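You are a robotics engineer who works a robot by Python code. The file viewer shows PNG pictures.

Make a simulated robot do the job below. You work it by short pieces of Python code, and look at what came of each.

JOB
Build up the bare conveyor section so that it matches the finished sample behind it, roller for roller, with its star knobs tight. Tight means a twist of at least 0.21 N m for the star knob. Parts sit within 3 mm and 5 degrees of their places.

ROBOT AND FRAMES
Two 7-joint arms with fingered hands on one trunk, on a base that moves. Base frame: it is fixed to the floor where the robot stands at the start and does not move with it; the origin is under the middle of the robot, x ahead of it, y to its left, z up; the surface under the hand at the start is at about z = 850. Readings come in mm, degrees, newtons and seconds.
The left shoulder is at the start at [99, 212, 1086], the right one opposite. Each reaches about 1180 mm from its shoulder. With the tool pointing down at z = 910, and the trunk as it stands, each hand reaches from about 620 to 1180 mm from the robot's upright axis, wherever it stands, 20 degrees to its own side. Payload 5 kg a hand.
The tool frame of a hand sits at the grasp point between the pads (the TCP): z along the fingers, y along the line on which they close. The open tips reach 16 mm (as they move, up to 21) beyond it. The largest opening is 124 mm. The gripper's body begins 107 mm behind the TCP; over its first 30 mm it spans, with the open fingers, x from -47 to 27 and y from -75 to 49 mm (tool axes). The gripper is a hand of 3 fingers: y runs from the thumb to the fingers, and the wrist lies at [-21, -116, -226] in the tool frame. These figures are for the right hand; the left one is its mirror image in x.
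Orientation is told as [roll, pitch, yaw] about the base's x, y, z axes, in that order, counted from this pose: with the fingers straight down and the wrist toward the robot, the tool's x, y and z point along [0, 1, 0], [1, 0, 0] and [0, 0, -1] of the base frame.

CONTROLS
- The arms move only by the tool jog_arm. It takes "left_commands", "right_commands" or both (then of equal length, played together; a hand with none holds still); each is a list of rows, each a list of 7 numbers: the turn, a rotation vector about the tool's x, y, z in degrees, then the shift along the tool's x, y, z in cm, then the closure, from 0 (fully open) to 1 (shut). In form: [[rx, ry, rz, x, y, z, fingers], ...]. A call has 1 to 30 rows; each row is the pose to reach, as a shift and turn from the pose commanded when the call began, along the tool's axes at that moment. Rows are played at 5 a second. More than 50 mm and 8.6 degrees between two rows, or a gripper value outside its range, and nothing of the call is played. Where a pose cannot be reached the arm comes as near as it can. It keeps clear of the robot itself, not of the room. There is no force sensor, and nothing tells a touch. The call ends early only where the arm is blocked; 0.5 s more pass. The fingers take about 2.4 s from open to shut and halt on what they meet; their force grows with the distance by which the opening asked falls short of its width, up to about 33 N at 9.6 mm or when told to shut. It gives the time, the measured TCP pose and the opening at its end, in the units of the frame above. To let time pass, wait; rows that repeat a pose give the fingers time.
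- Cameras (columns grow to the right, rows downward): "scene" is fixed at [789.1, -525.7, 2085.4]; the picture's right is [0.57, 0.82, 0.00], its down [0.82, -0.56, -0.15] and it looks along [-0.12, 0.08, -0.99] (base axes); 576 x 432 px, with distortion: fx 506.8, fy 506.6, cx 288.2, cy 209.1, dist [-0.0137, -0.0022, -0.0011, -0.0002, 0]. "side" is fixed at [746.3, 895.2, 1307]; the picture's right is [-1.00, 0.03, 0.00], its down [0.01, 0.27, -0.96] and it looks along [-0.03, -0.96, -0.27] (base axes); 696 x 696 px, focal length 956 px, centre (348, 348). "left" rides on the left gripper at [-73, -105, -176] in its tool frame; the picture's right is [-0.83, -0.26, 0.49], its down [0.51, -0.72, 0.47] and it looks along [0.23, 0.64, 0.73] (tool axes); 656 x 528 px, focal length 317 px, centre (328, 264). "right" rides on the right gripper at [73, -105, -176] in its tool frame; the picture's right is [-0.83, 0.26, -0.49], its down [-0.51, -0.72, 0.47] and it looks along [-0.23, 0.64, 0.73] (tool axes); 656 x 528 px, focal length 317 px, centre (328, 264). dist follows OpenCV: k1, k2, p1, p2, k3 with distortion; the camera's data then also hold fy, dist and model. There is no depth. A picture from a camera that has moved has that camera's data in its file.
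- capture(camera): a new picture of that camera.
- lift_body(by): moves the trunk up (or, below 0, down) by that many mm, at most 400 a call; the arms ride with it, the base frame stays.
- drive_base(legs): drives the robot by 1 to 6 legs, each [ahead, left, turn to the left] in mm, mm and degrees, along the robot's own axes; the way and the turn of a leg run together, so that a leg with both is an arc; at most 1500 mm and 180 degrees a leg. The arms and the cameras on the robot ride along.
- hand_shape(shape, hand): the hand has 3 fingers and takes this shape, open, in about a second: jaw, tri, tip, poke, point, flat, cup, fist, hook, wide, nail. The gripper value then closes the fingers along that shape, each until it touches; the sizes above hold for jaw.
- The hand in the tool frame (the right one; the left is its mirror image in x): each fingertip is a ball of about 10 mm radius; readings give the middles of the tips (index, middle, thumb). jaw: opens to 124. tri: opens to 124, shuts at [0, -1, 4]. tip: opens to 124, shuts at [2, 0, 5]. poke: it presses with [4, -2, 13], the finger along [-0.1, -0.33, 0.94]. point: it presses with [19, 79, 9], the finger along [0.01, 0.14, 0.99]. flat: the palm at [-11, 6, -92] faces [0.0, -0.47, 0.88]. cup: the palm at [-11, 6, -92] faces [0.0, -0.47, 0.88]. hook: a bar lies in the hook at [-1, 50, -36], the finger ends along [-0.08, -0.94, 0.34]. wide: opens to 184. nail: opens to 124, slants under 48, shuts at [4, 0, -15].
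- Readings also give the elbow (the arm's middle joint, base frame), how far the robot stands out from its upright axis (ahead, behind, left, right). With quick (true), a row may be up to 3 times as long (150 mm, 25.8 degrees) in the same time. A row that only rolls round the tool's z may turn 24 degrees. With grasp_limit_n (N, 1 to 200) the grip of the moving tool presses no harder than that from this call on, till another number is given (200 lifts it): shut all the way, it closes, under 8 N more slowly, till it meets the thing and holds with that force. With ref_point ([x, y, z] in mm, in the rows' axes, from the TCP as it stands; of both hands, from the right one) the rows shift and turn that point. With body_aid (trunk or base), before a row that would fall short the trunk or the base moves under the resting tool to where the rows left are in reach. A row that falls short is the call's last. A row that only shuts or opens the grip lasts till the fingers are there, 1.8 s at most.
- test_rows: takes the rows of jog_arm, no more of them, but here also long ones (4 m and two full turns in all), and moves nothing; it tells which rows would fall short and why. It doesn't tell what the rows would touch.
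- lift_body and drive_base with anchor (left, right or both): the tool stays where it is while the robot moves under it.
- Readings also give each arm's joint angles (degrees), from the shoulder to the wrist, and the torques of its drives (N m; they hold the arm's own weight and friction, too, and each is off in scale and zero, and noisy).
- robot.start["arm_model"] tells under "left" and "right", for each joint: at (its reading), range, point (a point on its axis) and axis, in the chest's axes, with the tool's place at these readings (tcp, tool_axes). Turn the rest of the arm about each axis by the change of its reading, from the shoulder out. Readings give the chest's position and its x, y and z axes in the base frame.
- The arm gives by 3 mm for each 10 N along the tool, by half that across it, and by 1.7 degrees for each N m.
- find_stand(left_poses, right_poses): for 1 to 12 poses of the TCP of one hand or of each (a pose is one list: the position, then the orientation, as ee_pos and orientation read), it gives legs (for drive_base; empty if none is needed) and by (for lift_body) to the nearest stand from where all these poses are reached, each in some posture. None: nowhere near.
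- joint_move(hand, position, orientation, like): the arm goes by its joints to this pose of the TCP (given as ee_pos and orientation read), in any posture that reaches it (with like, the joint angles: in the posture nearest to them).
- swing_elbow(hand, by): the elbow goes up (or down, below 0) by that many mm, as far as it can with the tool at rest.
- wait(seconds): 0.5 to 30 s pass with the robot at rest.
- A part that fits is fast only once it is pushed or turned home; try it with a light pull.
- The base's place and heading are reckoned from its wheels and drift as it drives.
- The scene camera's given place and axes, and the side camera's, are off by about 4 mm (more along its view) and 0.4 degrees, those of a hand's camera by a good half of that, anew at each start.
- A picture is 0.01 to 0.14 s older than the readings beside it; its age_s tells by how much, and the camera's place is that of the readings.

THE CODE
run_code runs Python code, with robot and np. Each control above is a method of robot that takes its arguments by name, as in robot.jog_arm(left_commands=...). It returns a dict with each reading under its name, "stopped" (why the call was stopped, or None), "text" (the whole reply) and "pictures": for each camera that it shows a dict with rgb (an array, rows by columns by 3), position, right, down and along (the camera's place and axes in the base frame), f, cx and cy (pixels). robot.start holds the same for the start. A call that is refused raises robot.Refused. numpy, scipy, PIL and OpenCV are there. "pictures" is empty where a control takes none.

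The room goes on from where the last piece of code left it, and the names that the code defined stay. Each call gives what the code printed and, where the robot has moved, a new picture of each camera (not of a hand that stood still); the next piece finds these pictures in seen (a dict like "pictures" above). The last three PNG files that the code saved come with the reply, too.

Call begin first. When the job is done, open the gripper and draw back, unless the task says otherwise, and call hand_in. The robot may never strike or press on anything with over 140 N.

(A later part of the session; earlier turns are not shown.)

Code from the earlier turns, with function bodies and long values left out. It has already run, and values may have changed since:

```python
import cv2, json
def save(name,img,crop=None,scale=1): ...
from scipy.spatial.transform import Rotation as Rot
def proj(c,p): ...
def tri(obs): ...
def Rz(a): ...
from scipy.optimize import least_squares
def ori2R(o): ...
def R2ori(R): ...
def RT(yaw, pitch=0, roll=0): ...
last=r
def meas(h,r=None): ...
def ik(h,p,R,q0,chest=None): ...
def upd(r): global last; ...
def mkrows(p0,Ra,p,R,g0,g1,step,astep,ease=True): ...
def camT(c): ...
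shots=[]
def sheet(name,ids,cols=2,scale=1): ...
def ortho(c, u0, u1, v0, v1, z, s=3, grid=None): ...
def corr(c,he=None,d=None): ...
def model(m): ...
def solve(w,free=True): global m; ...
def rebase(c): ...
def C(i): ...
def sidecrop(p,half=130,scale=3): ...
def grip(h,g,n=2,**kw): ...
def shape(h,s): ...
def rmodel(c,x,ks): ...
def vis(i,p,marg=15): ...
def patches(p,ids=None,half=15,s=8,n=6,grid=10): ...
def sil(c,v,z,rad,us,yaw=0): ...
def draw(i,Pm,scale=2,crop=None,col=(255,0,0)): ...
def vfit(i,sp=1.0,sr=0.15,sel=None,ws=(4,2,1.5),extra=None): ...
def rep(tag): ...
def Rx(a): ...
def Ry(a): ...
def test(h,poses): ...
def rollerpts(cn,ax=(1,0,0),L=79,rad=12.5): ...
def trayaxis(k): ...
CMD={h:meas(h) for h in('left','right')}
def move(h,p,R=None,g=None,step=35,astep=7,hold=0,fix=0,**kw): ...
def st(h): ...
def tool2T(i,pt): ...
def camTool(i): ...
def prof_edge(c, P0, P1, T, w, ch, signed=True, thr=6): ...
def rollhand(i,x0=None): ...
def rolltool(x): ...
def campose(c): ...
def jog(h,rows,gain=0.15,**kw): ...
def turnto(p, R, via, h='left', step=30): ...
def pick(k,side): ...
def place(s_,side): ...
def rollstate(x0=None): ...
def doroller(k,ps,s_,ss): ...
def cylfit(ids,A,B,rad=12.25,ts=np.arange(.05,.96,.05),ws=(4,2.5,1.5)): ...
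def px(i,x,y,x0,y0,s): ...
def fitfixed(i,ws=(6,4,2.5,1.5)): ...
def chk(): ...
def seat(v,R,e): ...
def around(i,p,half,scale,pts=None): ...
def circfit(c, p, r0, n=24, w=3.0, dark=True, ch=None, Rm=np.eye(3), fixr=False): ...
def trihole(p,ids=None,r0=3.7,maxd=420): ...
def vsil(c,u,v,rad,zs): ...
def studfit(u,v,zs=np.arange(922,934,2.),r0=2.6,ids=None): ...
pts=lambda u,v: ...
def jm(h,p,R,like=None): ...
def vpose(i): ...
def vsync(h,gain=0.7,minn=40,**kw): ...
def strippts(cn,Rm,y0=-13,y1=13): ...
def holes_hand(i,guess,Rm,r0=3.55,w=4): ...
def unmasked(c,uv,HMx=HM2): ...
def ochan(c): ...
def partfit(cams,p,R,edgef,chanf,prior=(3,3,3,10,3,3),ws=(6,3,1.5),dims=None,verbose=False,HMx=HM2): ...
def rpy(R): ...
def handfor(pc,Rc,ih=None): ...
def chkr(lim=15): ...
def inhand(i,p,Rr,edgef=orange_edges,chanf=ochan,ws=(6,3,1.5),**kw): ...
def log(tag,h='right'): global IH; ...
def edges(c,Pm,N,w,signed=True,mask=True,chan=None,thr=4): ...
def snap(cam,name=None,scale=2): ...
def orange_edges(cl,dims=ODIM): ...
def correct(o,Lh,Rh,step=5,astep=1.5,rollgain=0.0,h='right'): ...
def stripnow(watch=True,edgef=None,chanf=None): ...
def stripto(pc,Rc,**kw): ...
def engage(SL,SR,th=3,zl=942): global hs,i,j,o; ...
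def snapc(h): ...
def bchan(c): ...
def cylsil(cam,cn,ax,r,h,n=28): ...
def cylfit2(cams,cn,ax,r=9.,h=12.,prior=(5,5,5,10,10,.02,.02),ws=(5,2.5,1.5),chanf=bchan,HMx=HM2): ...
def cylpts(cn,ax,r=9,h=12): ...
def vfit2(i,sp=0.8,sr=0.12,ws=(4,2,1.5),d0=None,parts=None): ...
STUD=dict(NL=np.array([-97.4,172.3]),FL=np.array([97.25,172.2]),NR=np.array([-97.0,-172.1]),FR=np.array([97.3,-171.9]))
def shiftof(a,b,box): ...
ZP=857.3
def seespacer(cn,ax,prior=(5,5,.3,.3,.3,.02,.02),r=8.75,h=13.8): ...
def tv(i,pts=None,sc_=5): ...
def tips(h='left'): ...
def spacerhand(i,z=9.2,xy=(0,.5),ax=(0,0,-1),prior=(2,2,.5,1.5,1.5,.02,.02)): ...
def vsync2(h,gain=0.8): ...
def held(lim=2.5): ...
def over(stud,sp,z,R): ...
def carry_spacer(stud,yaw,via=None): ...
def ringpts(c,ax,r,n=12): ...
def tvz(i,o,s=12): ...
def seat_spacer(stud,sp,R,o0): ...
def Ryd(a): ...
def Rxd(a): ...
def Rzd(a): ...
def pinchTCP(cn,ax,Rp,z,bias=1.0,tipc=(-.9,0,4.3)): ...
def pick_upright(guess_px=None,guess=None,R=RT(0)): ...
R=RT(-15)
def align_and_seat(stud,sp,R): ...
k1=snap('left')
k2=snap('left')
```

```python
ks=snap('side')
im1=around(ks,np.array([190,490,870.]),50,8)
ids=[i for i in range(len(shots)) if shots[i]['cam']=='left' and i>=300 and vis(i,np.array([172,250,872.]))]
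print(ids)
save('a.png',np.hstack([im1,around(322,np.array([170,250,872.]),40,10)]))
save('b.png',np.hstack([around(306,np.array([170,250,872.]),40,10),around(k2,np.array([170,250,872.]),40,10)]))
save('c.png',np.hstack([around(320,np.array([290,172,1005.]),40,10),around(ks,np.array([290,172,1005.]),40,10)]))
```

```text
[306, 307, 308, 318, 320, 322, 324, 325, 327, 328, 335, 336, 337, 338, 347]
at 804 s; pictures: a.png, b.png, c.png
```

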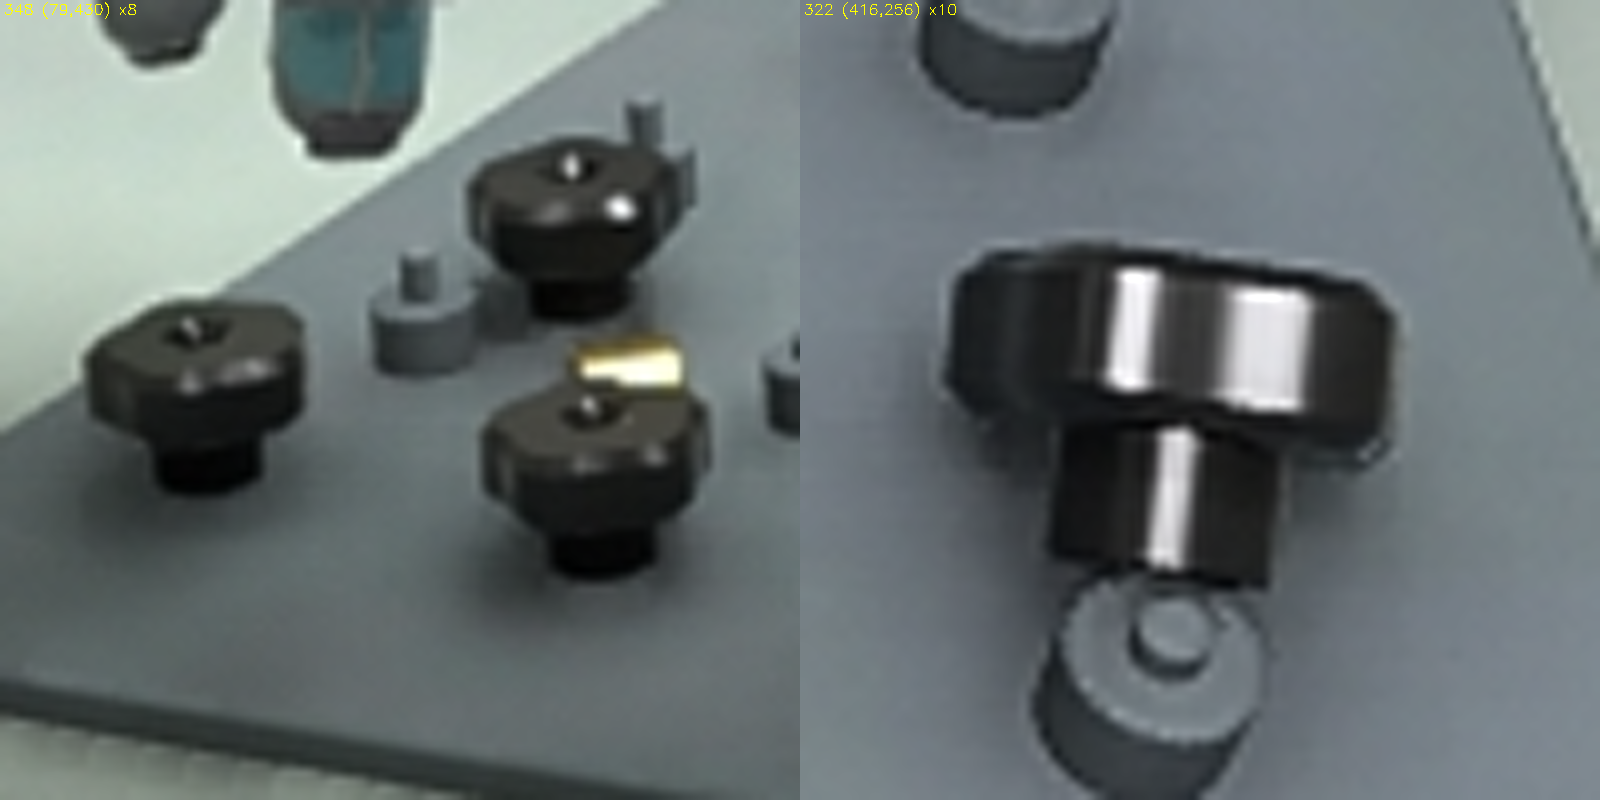

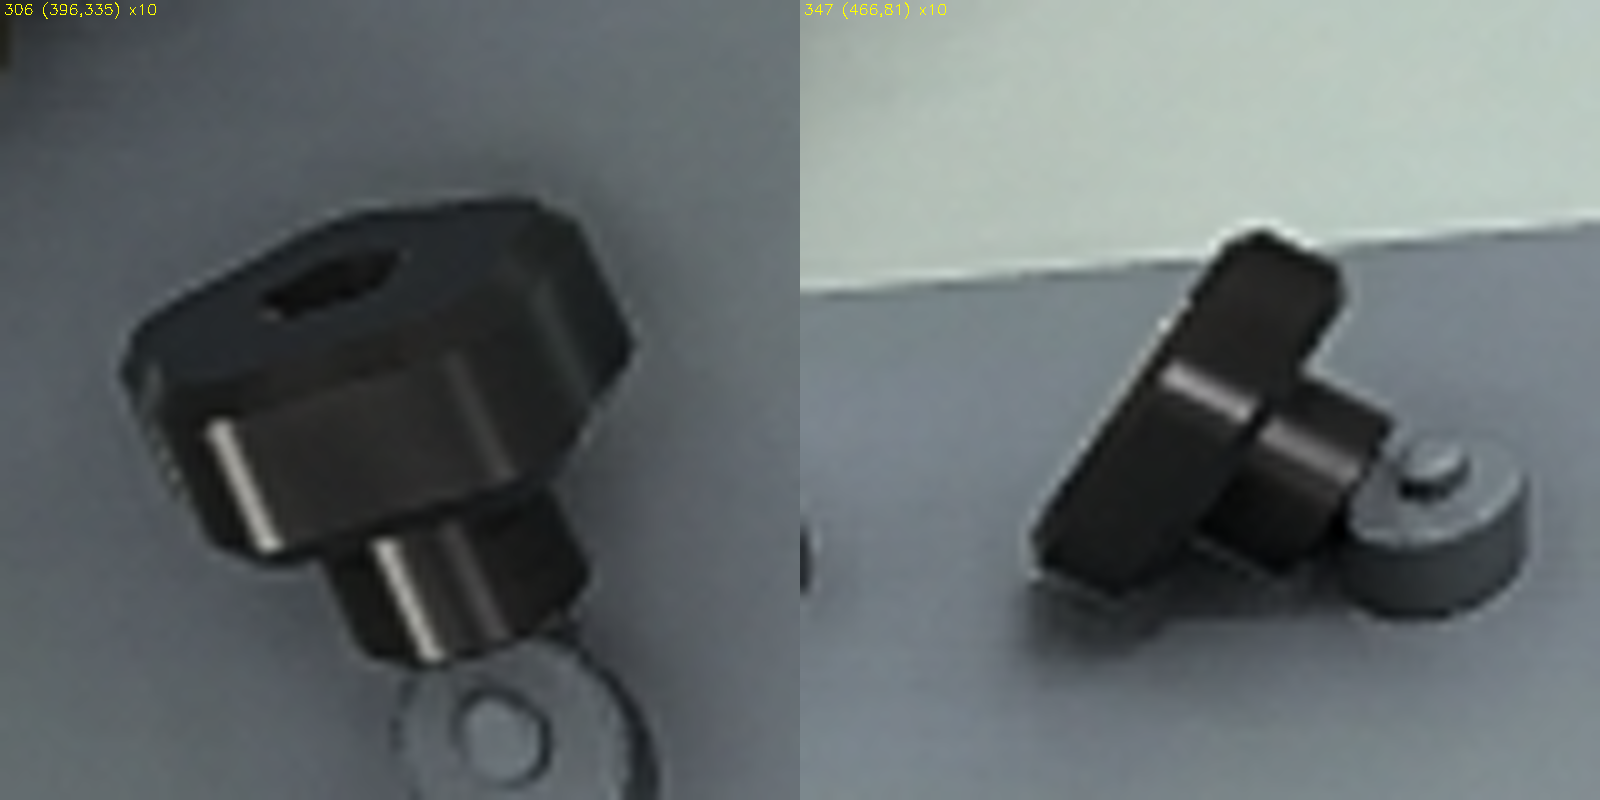

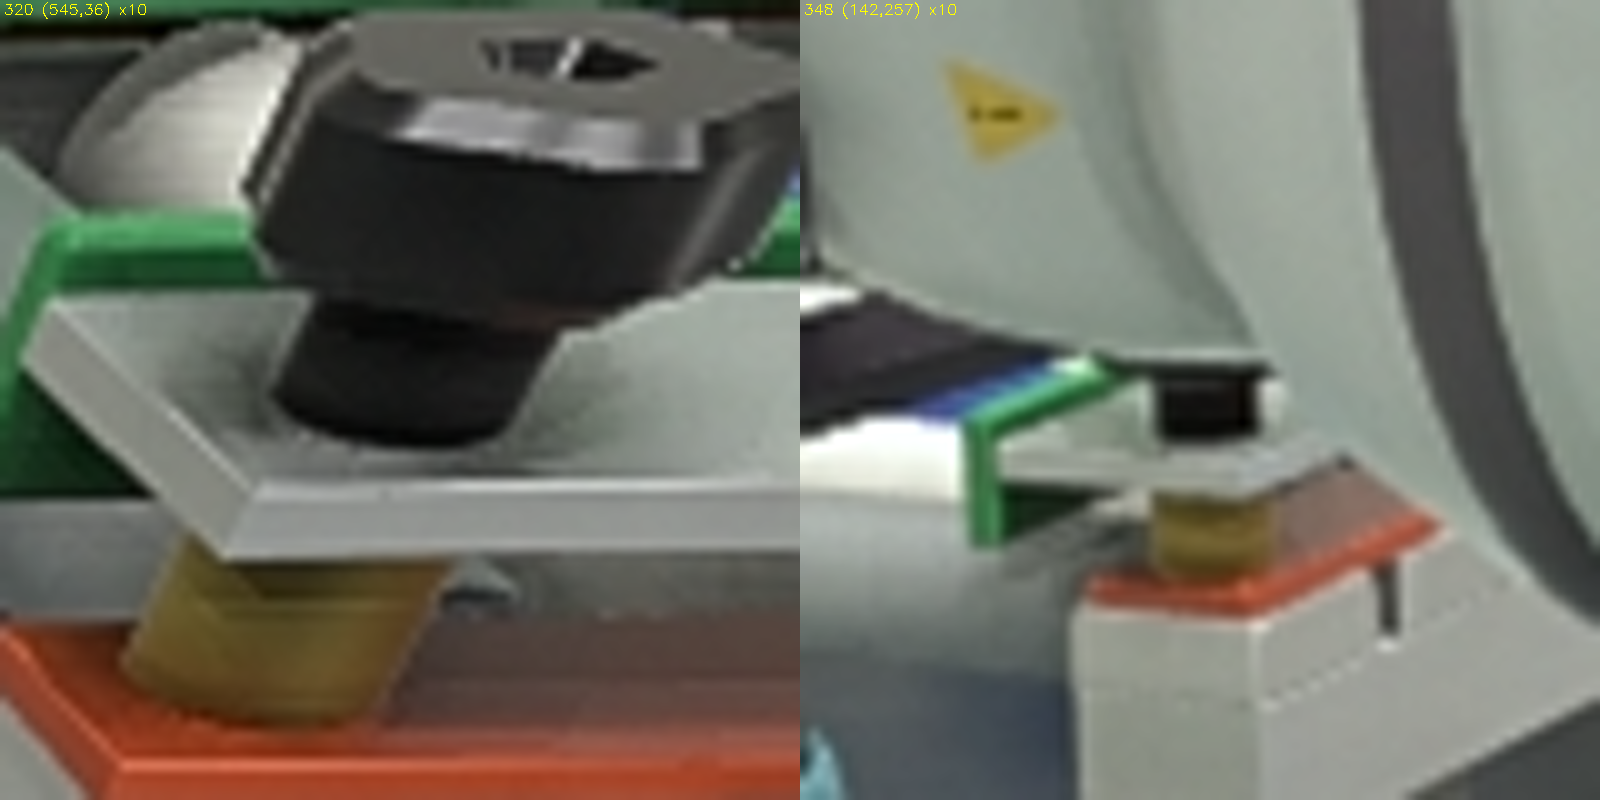

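```python
from scipy.ndimage import map_coordinates, gaussian_filter1d
from scipy.spatial import cKDTree
KD=np.array([14.7,1.5,10.,21.,1.3,7.2])  # r0,a,h1,h2,chamfer,rhub
NT=60
def knob_rings(d):
    r0,a,h1,h2,c,rh=d; t=np.linspace(0,2*np.pi,NT,endpoint=False); r=r0+a*np.cos(5*t)
    ring=lambda r,z:np.c_[r*np.cos(t),r*np.sin(t),np.full(NT,z)]
    head=[ring(r-c,h1)]+[ring(r,z) for z in np.linspace(h1+c,h2-c,7)]+[ring(r-c,h2)]
    hub=[ring(rh+0*r,z) for z in np.linspace(0,h1,7)]
    return np.array(head),np.array(hub)
def knob_pts(p,Rk,d=None):
    a,b=knob_rings(KD if d is None else d); return np.vstack([a.reshape(-1,3),b.reshape(-1,3)])@Rk.T+p
def knob_sil(c,p,Rk,d,S=8,stepn=14):
    P=knob_pts(p,Rk,d); q=proj(c,P); o=q.min(0)-3; qq=(q-o)*S; W,H=(qq.max(0)+3*S).astype(int)
    m=np.zeros((H,W),np.uint8); Q=np.round(qq*16).astype(np.int32).reshape(-1,NT,2)
    for a,b in [(0,1),(1,7),(7,8),(9,15)]:
        for k in range(NT): cv2.fillConvexPoly(m,np.array([Q[a,k],Q[a,(k+1)%NT],Q[b,(k+1)%NT],Q[b,k]]),255,8,4)
    for a in (0,8,9): cv2.fillPoly(m,[Q[a]],255,8,4)
    cs=max(cv2.findContours(m,cv2.RETR_EXTERNAL,cv2.CHAIN_APPROX_NONE)[0],key=len)[:,0,:].astype(float)
    sm=gaussian_filter1d(cs,5,axis=0,mode='wrap'); t=np.roll(sm,-1,0)-np.roll(sm,1,0); n=np.c_[t[:,1],-t[:,0]]; n/=np.linalg.norm(n,axis=1)[:,None]
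    if ((sm-sm.mean(0))*n).sum()<0: n=-n
    cs,n=cs[::stepn],n[::stepn]; dist,k=cKDTree(qq).query(cs); ok=dist<S*0.9
    return k[ok],q[k[ok]],n[ok]
def edge_search(ch,q,n,w,thr):
    s=np.arange(-w,w+.01,.25); t=np.c_[-n[:,1],n[:,0]]
    pr=0
    for dt in(-.7,0,.7):
        pts=q[:,None,:]+s[None,:,None]*n[:,None,:]+dt*t[:,None,:]; pr=pr+map_coordinates(ch,[pts[...,1],pts[...,0]],order=3,mode='nearest',prefilter=False)/3
    g=np.gradient(pr,axis=1)*4; gg=g*np.exp(-.5*(s/(w*1.2))**2); j=gg[:,1:-1].argmax(1)+1; r=np.arange(len(q))
    y0,y1,y2=g[r,j-1],g[r,j],g[r,j+1]; dj=np.clip(.5*(y0-y2)/np.minimum(y0-2*y1+y2,-1e-6),-1,1)
    ok=(y1>thr)&(j>1)&(j<len(s)-2); return ok,q+(s[j]+dj*.25)[:,None]*n
def kchan(c):
    g=c['rgb'].astype(float); return np.minimum(g[...,1:].mean(2),110)
def knobfit(cams,p,Rk,prior=(5,5,5,10,10,20),dprior=None,ws=(5,3,2,1.5),masks=None,thr=5):
    x=np.zeros(12); dp=np.full(6,1e-3) if dprior is None else np.array(dprior); pr=np.r_[prior,dp]; p=np.array(p,float)
    un=lambda x:(p+x[:3],Rk@Rot.from_rotvec(x[3:6],degrees=True).as_matrix(),KD+x[6:])
    chs=[kchan(c) for c in cams]
    for w in ws:
        obs=[]
        for ic,(c,ch) in enumerate(zip(cams,chs)):
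            k,q,n=knob_sil(c,*un(x)); ok,qq=edge_search(ch,q,n,w,thr)
            if masks is not None and masks[ic] is not None: ok&=masks[ic][np.clip(qq[:,1].round().astype(int),0,527),np.clip(qq[:,0].round().astype(int),0,655)]==0
            obs.append((c,k[ok],qq[ok],n[ok]))
        def f(x,raw=False):
            P=knob_pts(*un(x)); e=np.concatenate([((proj(c,P[k])-q)*n).sum(1) for c,k,q,n in obs])
            if raw: return e
            e=e/.4; return np.r_[np.sign(e)*np.sqrt(np.log1p(e*e))*.7,x/pr]
        x=least_squares(f,x,x_scale=np.minimum(pr,1)).x
    e=f(x,True); return (*un(x),len(e),round(float(np.median(np.abs(e))),2))
def knob_draw(c,p,Rk,d=None,half=35,s=8):
    k,q,n=knob_sil(c,p,Rk,KD if d is None else d); u,v=q.mean(0).astype(int); H,W=c['rgb'].shape[:2]; u=int(np.clip(u,half,W-half)); v=int(np.clip(v,half,H-half))
    P=knob_pts(p,Rk,d); im=draw(c,np.vstack([P[k],P[8*NT:9*NT:2],p+Rk[:,2]*(KD if d is None else d)[3]]),s,(u-half,v-half,u+half,v+half))
    return np.clip((im/255.)**0.7*255,0,255).astype(np.uint8)
print(tri([(C(k1),383.5,370.5),(C(k2),411.25,381.75)]) if True else '')
for ii in (k1,k2):
    o=knobfit([C(ii)],(156,505,ZP),Rz(12),prior=(5,5,.01,.01,.01,20),dprior=(1,.5,1,.01,.3,.01)); print(o[0],Rot.from_matrix(o[1]).as_rotvec(degrees=True),o[2:])
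    save(f'a{ii}.png',knob_draw(C(ii),*o[:3]))
```

```text
(array([154.06, 502.19, 878.65]), [array([0.2, 0.5]), array([-0.6, -0.3])])
[155.17 502.67 857.3 ] [ 0.    0.   18.75] (array([15.29,  1.14, 10.52, 21.  ,  1.37,  7.2 ]), 64, 0.15)
[153.94 502.35 857.3 ] [ 0.   -0.   18.66] (array([15.29,  1.06, 10.39, 21.  ,  1.37,  7.2 ]), 64, 0.11)
at 804 s; pictures: a346.png, a347.png
```

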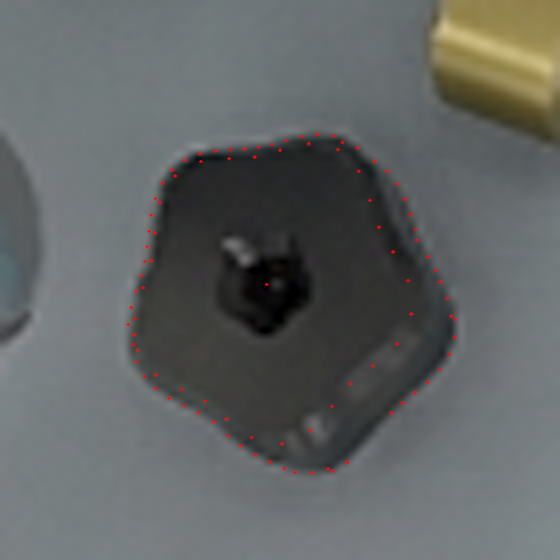

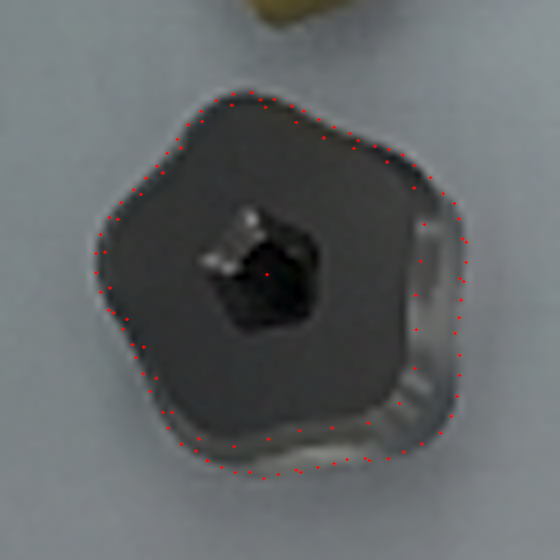

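```python
KD=np.array([15.25,1.1,10.5,21.5,1.35,7.3])
def frameZ(z,phi=0):
    z=np.array(z,float); z/=np.linalg.norm(z); x=np.cross([0,1.,0],z); x/=np.linalg.norm(x); return np.c_[x,np.cross(z,x),z]@Rz(phi)
best=None
for phi in range(0,72,12):
    o=knobfit([C(306),C(322),C(347)],(157,253,863),frameZ((.82,-.1,.55),phi),prior=(5,5,5,10,10,20),ws=(6,4,3,2))
    print(phi,o[0],o[1][:,2],o[3:])
    if best is None or o[4]/o[3]<best[4]/best[3]: best=o
ims=[]
for ii in (306,322,347):
    o=knobfit([C(ii)],best[0],best[1],prior=(.7,.7,.7,1,1,2),dprior=(.1,.1,1,1,.3,.5),ws=(3,2,1.5)); print(o[0],o[1][:,2],o[2:]); ims.append(knob_draw(C(ii),*o[:3]))
save('a.png',np.hstack(ims))
```

```text
0 [159.55 253.58 865.36] [ 0.85 -0.13  0.52] (180, 0.44)
12 [159.51 253.54 865.35] [ 0.84 -0.13  0.52] (188, 0.47)
24 [159.75 253.33 864.64] [ 0.84 -0.2   0.5 ] (150, 0.55)
36 [159.35 253.61 865.46] [ 0.84 -0.15  0.52] (155, 0.64)
48 [159.54 253.59 865.4 ] [ 0.85 -0.13  0.52] (182, 0.46)
60 [159.56 253.58 865.36] [ 0.85 -0.14  0.51] (184, 0.41)
[159.28 253.16 865.17] [ 0.84 -0.12  0.53] (array([15.22,  1.1 , 10.33, 21.77,  1.63,  7.68]), 78, 0.14)
[160.01 253.87 865.26] [ 0.85 -0.13  0.51] (array([15.17,  1.06, 10.25, 21.38,  1.48,  7.61]), 69, 0.18)
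[158.38 253.79 864.46] [ 0.84 -0.13  0.52] (array([15.17,  1.03,  9.92, 21.24,  1.52,  7.44]), 54, 0.19)
at 804 s; pictures: a.png
```

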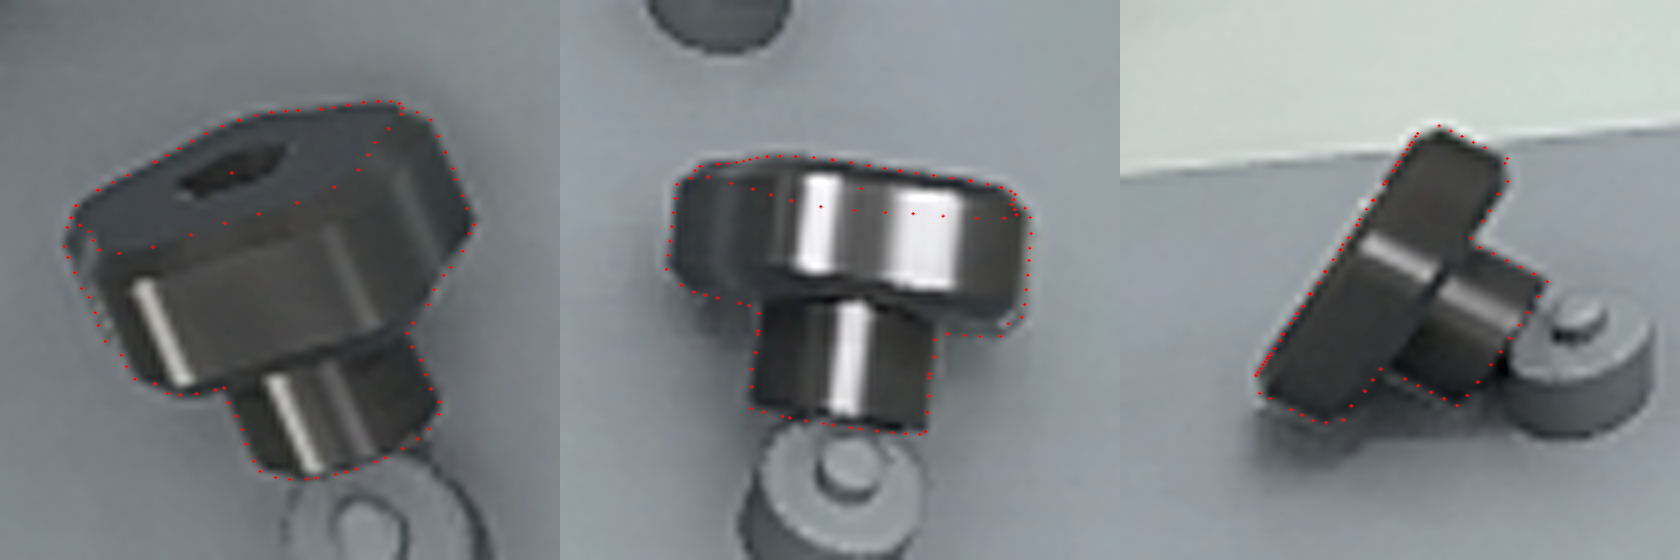

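```python
KD=np.array([15.15,1.05,10.1,21.3,1.5,7.5]); KT=(best[0].copy(),best[1].copy())
def seeknob(p,Rk,prior=(5,5,.3,.1,.1,15),h='left',masks=None):
    i=snap(h); c=camTool(i); pc,Rc=CMD[h]
    o=knobfit([c],Rc.T@(np.array(p,float)-pc),Rc.T@Rk,prior=prior,masks=masks)
    return i,pc+Rc@o[0],Rc@o[1],o
def yawof(Rk): return np.degrees(np.arctan2(Rk[1,0],Rk[0,0]))
R=RT(18.7); KA=np.array([154.5,502.5,ZP])
grip('left',0.70,2)
move('left',KA+R@[30,0,0]+[0,0,65],R,step=20)
i,pk,Rk,o=seeknob(KA,Rz(18.7)); print(pk,yawof(Rk),o[3:],tips())
a=knob_draw(camTool(i),o[0],o[1])
R=RT(yawof(Rk)); tp=np.array([pk[0],pk[1],877.5])-R@np.array([0,-.3,0])
move('left',tp+[0,0,25],R,step=15)
move('left',tp,R,step=7,gain=0); st('left')
i0=snap('left')
save('a.png',np.hstack([a,draw(camTool(i0),np.zeros((0,3)),4,(265,265,405,405)),sidecrop(tp,35,8)]))
```

```text
[154.02 501.96 857.25] 19.318545120120962 (65, 0.18) (35.2, [[-12.1, 28.6, 5.7], [12.1, 27.7, 4.1], [-0.1, -28.8, 3.4]])
left p [155.4 503.7 878.7] err [1.1 1.6 1.2] rpy [-0.1  0.  19.2] gap 35.2 q [113  51 -99  72  61 -51  55]
at 809 s; pictures: scene, left, side, a.png
```

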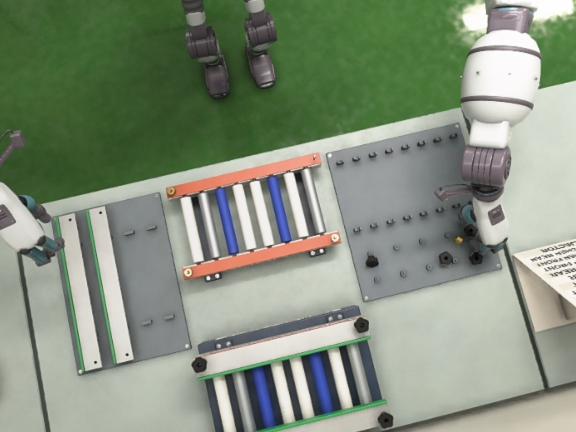

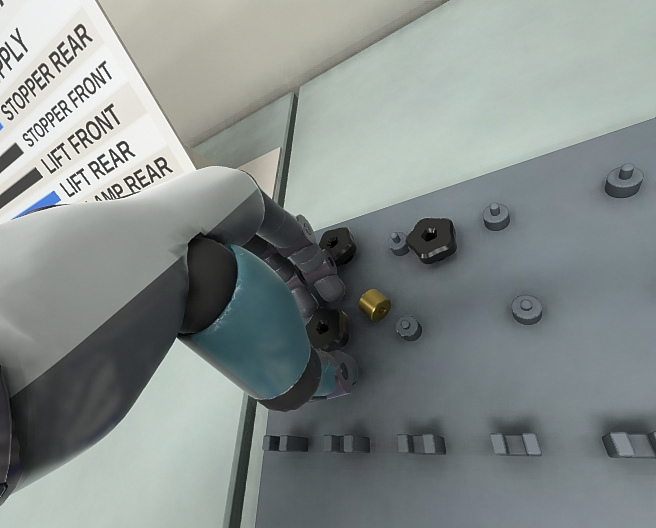

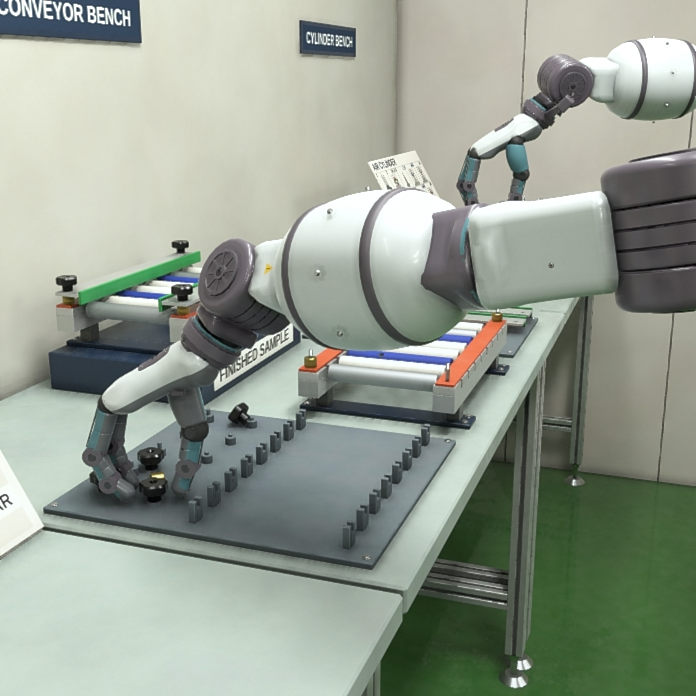

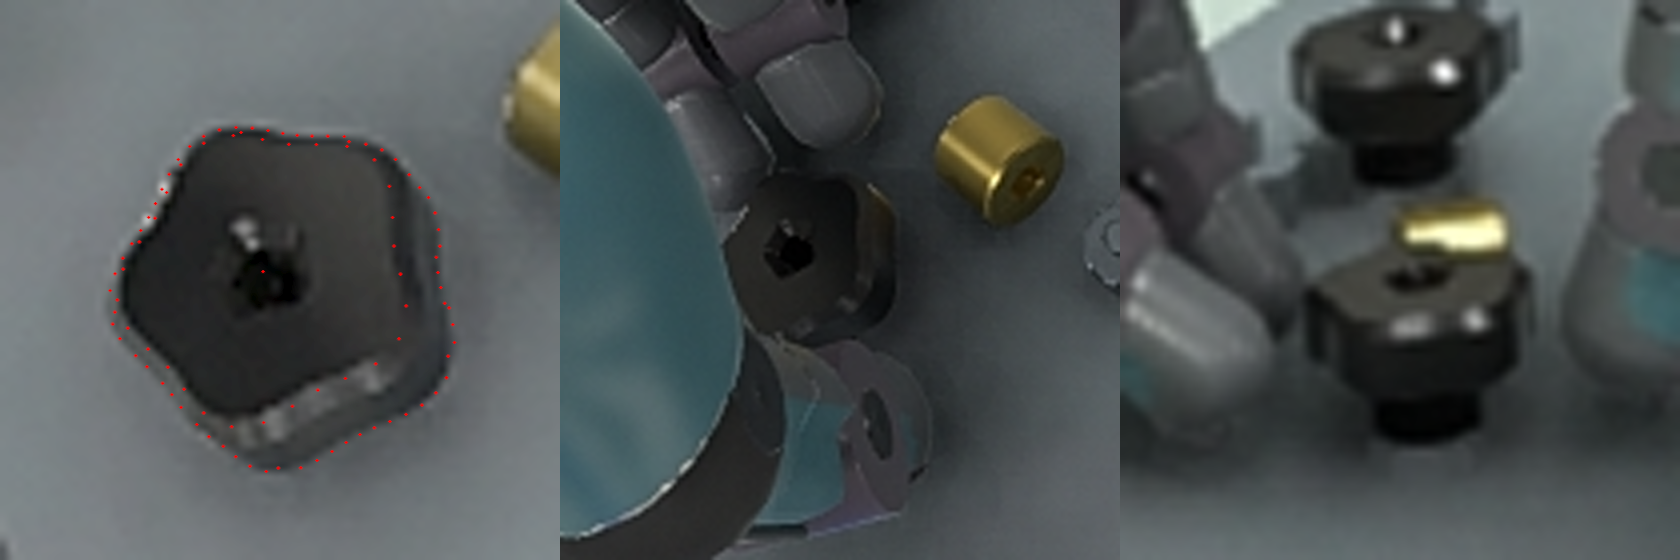

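```python
grip('left',1.0,4,grasp_limit_n=8); print(tips())
i1=snap('left')
move('left',tp+[0,0,7],R,step=4,gain=0); print(tips())
i2=snap('left')
def kz(i,pts=np.zeros((0,3))): 
    im=draw(camTool(i),pts,8,(290,290,360,360)); return np.clip((im/255.)**0.6*255,0,255).astype(np.uint8)
save('a.png',np.hstack([kz(i1),kz(i2),sidecrop(tp,35,8)]))
```

```text
(25.0, [[-12.5, 21.4, 4.7], [12.7, 22.2, 4.9], [0.9, -22.8, 2.8]])
(23.4, [[-12.5, 21.4, 4.7], [12.7, 22.2, 4.9], [0.4, -23.2, 3.8]])
at 811 s; pictures: scene, left, side, a.png
```

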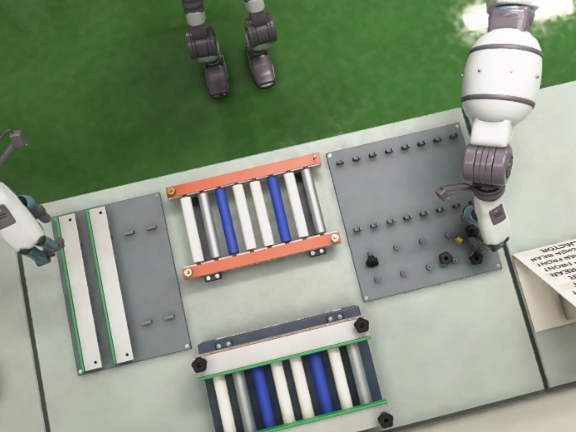

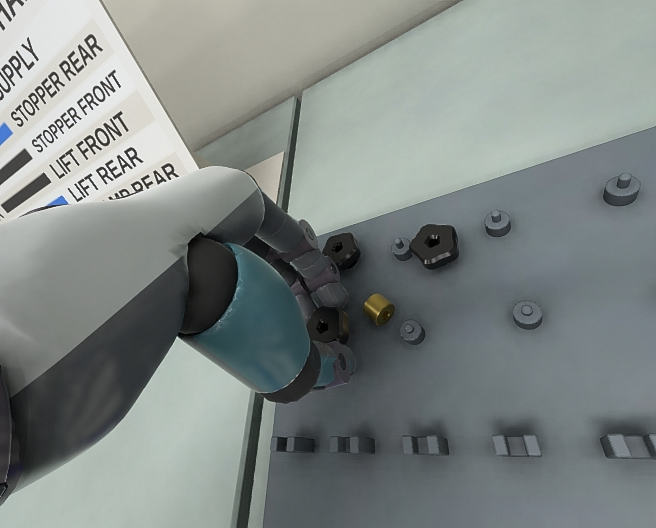

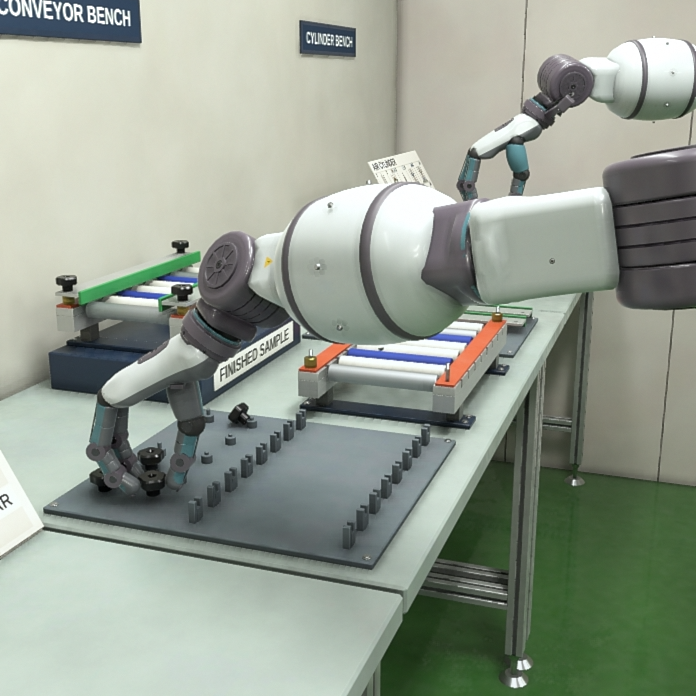

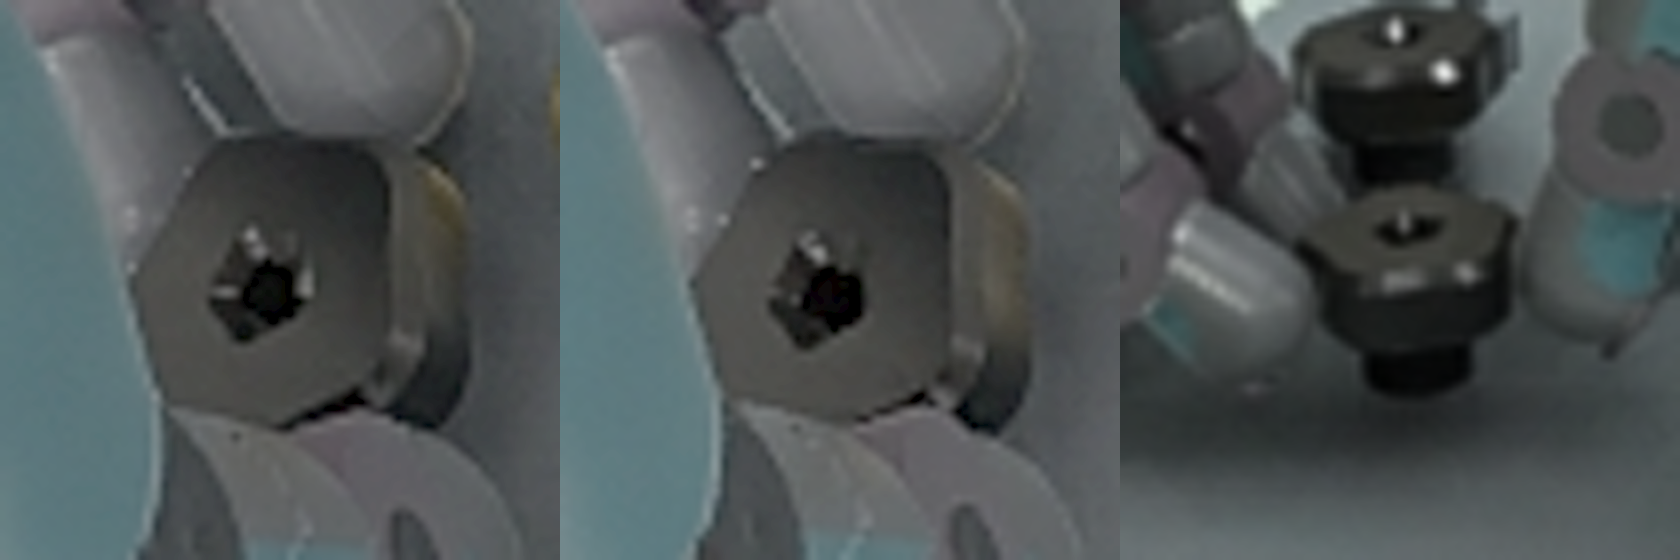

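```python
move('left',tp+[0,0,40],R,step=8); print(tips())
move('left',[30,330,917],RT(0),step=25,astep=4); print(tips())
move('left',[30,330,885],RT(0),step=10)
i1=snap('left')
move('left',[30,330,877.5],RT(0),step=3,gain=0)
grip('left',0.70,3)
move('left',[30,350,925],RT(0),step=15)
i,pk,Rk,o=seeknob([31,330,ZP],Rz(0)); print(pk,yawof(Rk),o[3:]); KN={'A':(pk.copy(),yawof(Rk))}
a=knob_draw(camTool(i),o[0],o[1])
move('left',[120,470,950],RT(-20),step=30)
shape('left','tip'); grip('left',0.75,3); grip('left',0.79,3)
S4=np.array([170,471,866.05]); A4=np.array([.75,.66,0]); R=RT(-48.7)
move('left',S4+R@[22,0,0]+[0,0,52],R,step=25)
i,cn,ax,o=seespacer(S4,A4,prior=(5,5,.3,10,.3,.02,.02)); print(cn,ax,o)
save('a.png',np.hstack([kz(i1),a,around(i,cn,70,4,cylpts(cn,ax,8.75,13.8))]))
```

```text
(23.4, [[-12.5, 21.4, 4.7], [12.7, 22.2, 4.9], [0.4, -23.2, 3.8]])
(23.2, [[-12.5, 21.4, 4.7], [12.5, 21.2, 4.8], [0.4, -23.2, 3.8]])
[ 31.35 329.98 857.31] 0.5101231803562396 (64, 0.19)
[169.77 471.17 865.99] [0.71 0.7  0.  ] (array([-22.11,  -0.4 ,  52.08]), array([ 1.  , -0.06, -0.  ]), np.float64(8.75), np.float64(13.8), 36, 0.46)
at 829 s; pictures: scene, left, side, a.png
```

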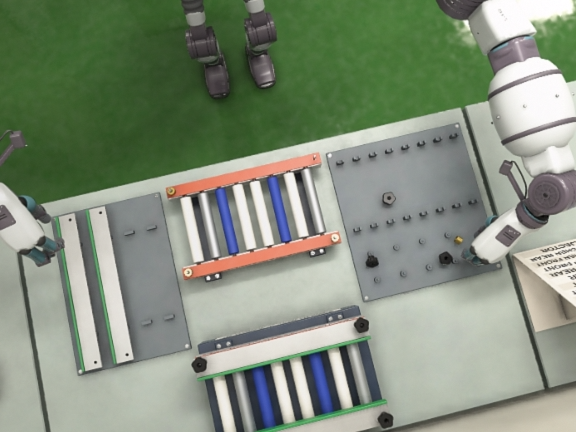

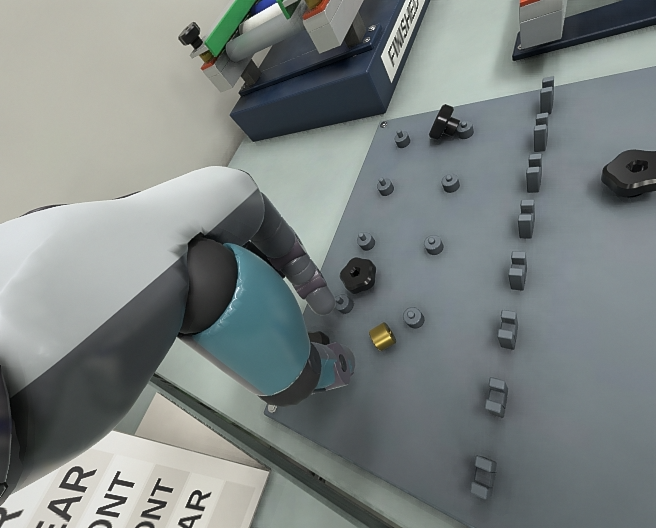

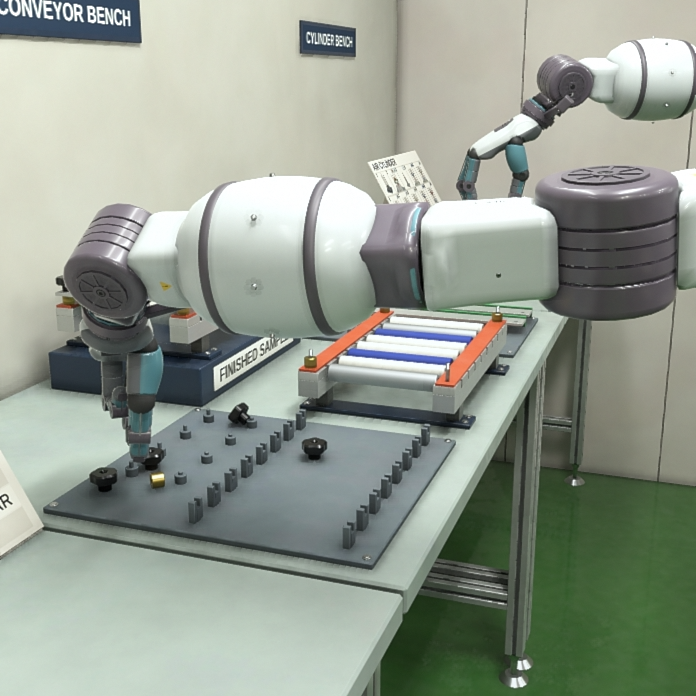

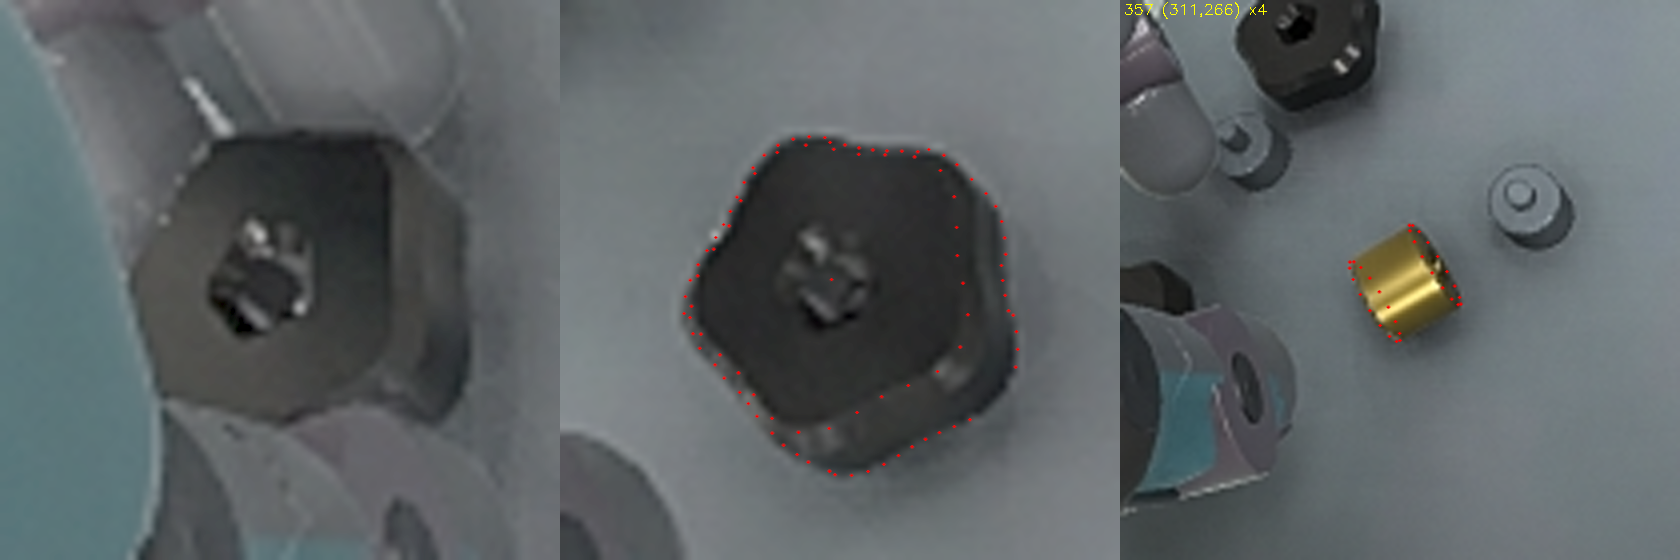

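```python
c3=cn.copy(); a3=ax.copy(); yw=np.degrees(np.arctan2(-ax[0],ax[1])); print(yw)
Rp=RT(yw)@Ry(-18)
tp=pinchTCP(c3,a3,Rp,872.8); print(tp)
print(test('left',[(tp+[0,0,30],Rp),(tp,Rp)]))
move('left',tp+[0,0,35],Rp,step=10,astep=5)
move('left',tp+[0,0,6],Rp,step=8)
i,cn,ax,o=seespacer(c3,a3,prior=(3,3,.3,5,.3,.02,.02)); print(cn,ax,o)
save('a.png',np.hstack([around(i,cn,50,6,cylpts(c3,a3,8.75,13.8)),sidecrop(cn+[0,0,10],50,6)])); st('left'); print(tips())
```

```text
-45.208976581183414
[172.03 473.42 872.8 ]
left hand would fall short: row 1, 2 (row 1: the arm is stretched; short by 7.0 mm and 6.0 degrees; the last pose is in reach with the trunk moved by -100.0 mm; with body_aid the robot looks for a place from which the rows are in reach)
left fingertips at the last pose, as now bent (base frame): [[944.0, -137.0, 869.0], [963.0, -98.0, 923.0], [928.0, -94.0, 870.0]]
[169.77 471.17 865.99] [0.71 0.7  0.  ] (array([ 1.3 ,  0.06, 16.89]), array([ 0.96, -0.  , -0.29]), np.float64(8.75), np.float64(13.8), 0, nan)
left p [174.3 476.2 903.6] err [ 1.9  2.3 21.1] rpy [-11.9  -0.1 -46.3] gap 27.9 q [109  27 -82  10 124 -78 -66]
(27.9, [[-1.9, 23.0, 5.1], [12.7, -4.8, -57.1], [-0.4, -23.2, 3.0]])
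at 831 s; pictures: scene, left, side, a.png
```

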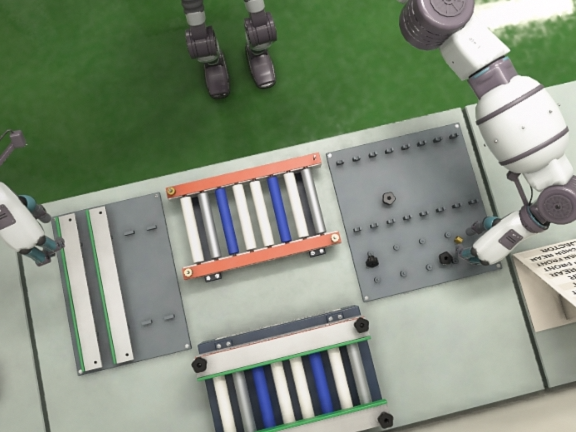

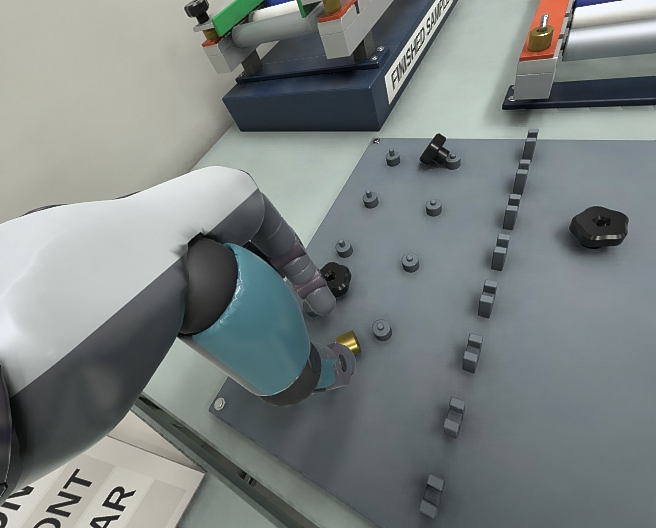

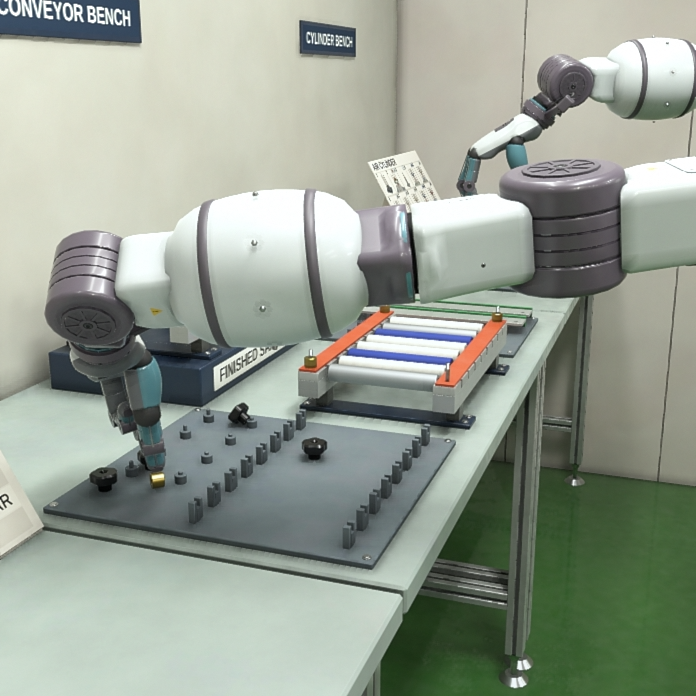

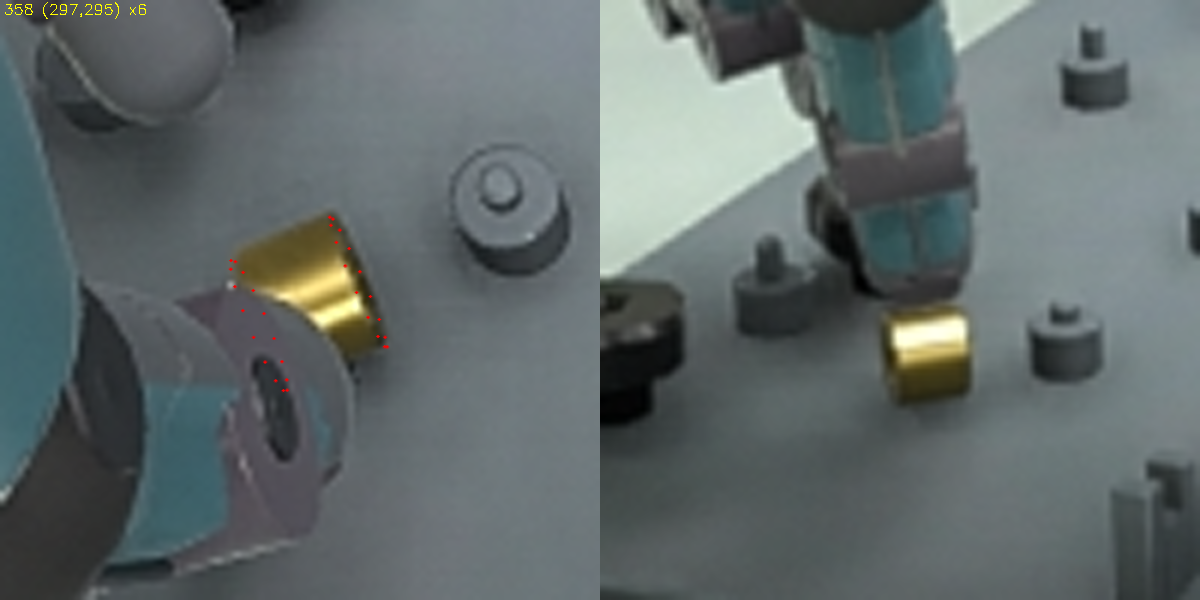

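```python
print(last['text'][:400])
CMD['left']=meas('left')
move('left',tp+[-8,-8,50],RT(yw),step=10,astep=4); st('left')
Rp=RT(yw)@Ry(22); tp=pinchTCP(c3,a3,Rp,872.8,bias=-1)
print(test('left',[(tp+[0,0,30],Rp),(tp,Rp),(tp+[0,0,30],Rp),(np.array([0,450,900.]),RT(0)@Ry(22)),(np.array([0,450,880.]),RT(0)@Ry(-10)),(np.array([0,450,875.]),RT(0)@Ry(-45))]))
```

```text
clock: 831.3
left_ee_pos: [941.6, -113.8, 903.6]
left_orientation: [-11.9, -0.1, -66.9]
left_finger_gap: 27.9
left_shape: tip
left_fingertips: [[-1.9, 23.0, 5.1], [12.7, -4.8, -57.1], [-0.4, -23.2, 3.0]]
left_joint angles: [109.0, 26.8, -82.1, 10.0, 123.5, -77.6, -65.9]
left_joint torques: [59.91, 1.99, 6.08, -0.51, 0.96, -0.22, -0.12]
left_elbow: [517.6, 13.6, 1173.8]
left hand out of reach, appr
left p [162.9 465.6 923.9] err [-1.   0.1  0.9] rpy [ -0.3   0.2 -45.3] gap 27.9 q [111  45 -87  51 114 -58 -48]
every row is in reach
left fingertips at the last pose, as now bent (base frame): [[790.0, -91.0, 872.0], [783.0, -30.0, 905.0], [748.0, -72.0, 872.0]]
at 833 s; pictures: scene, left, side
```

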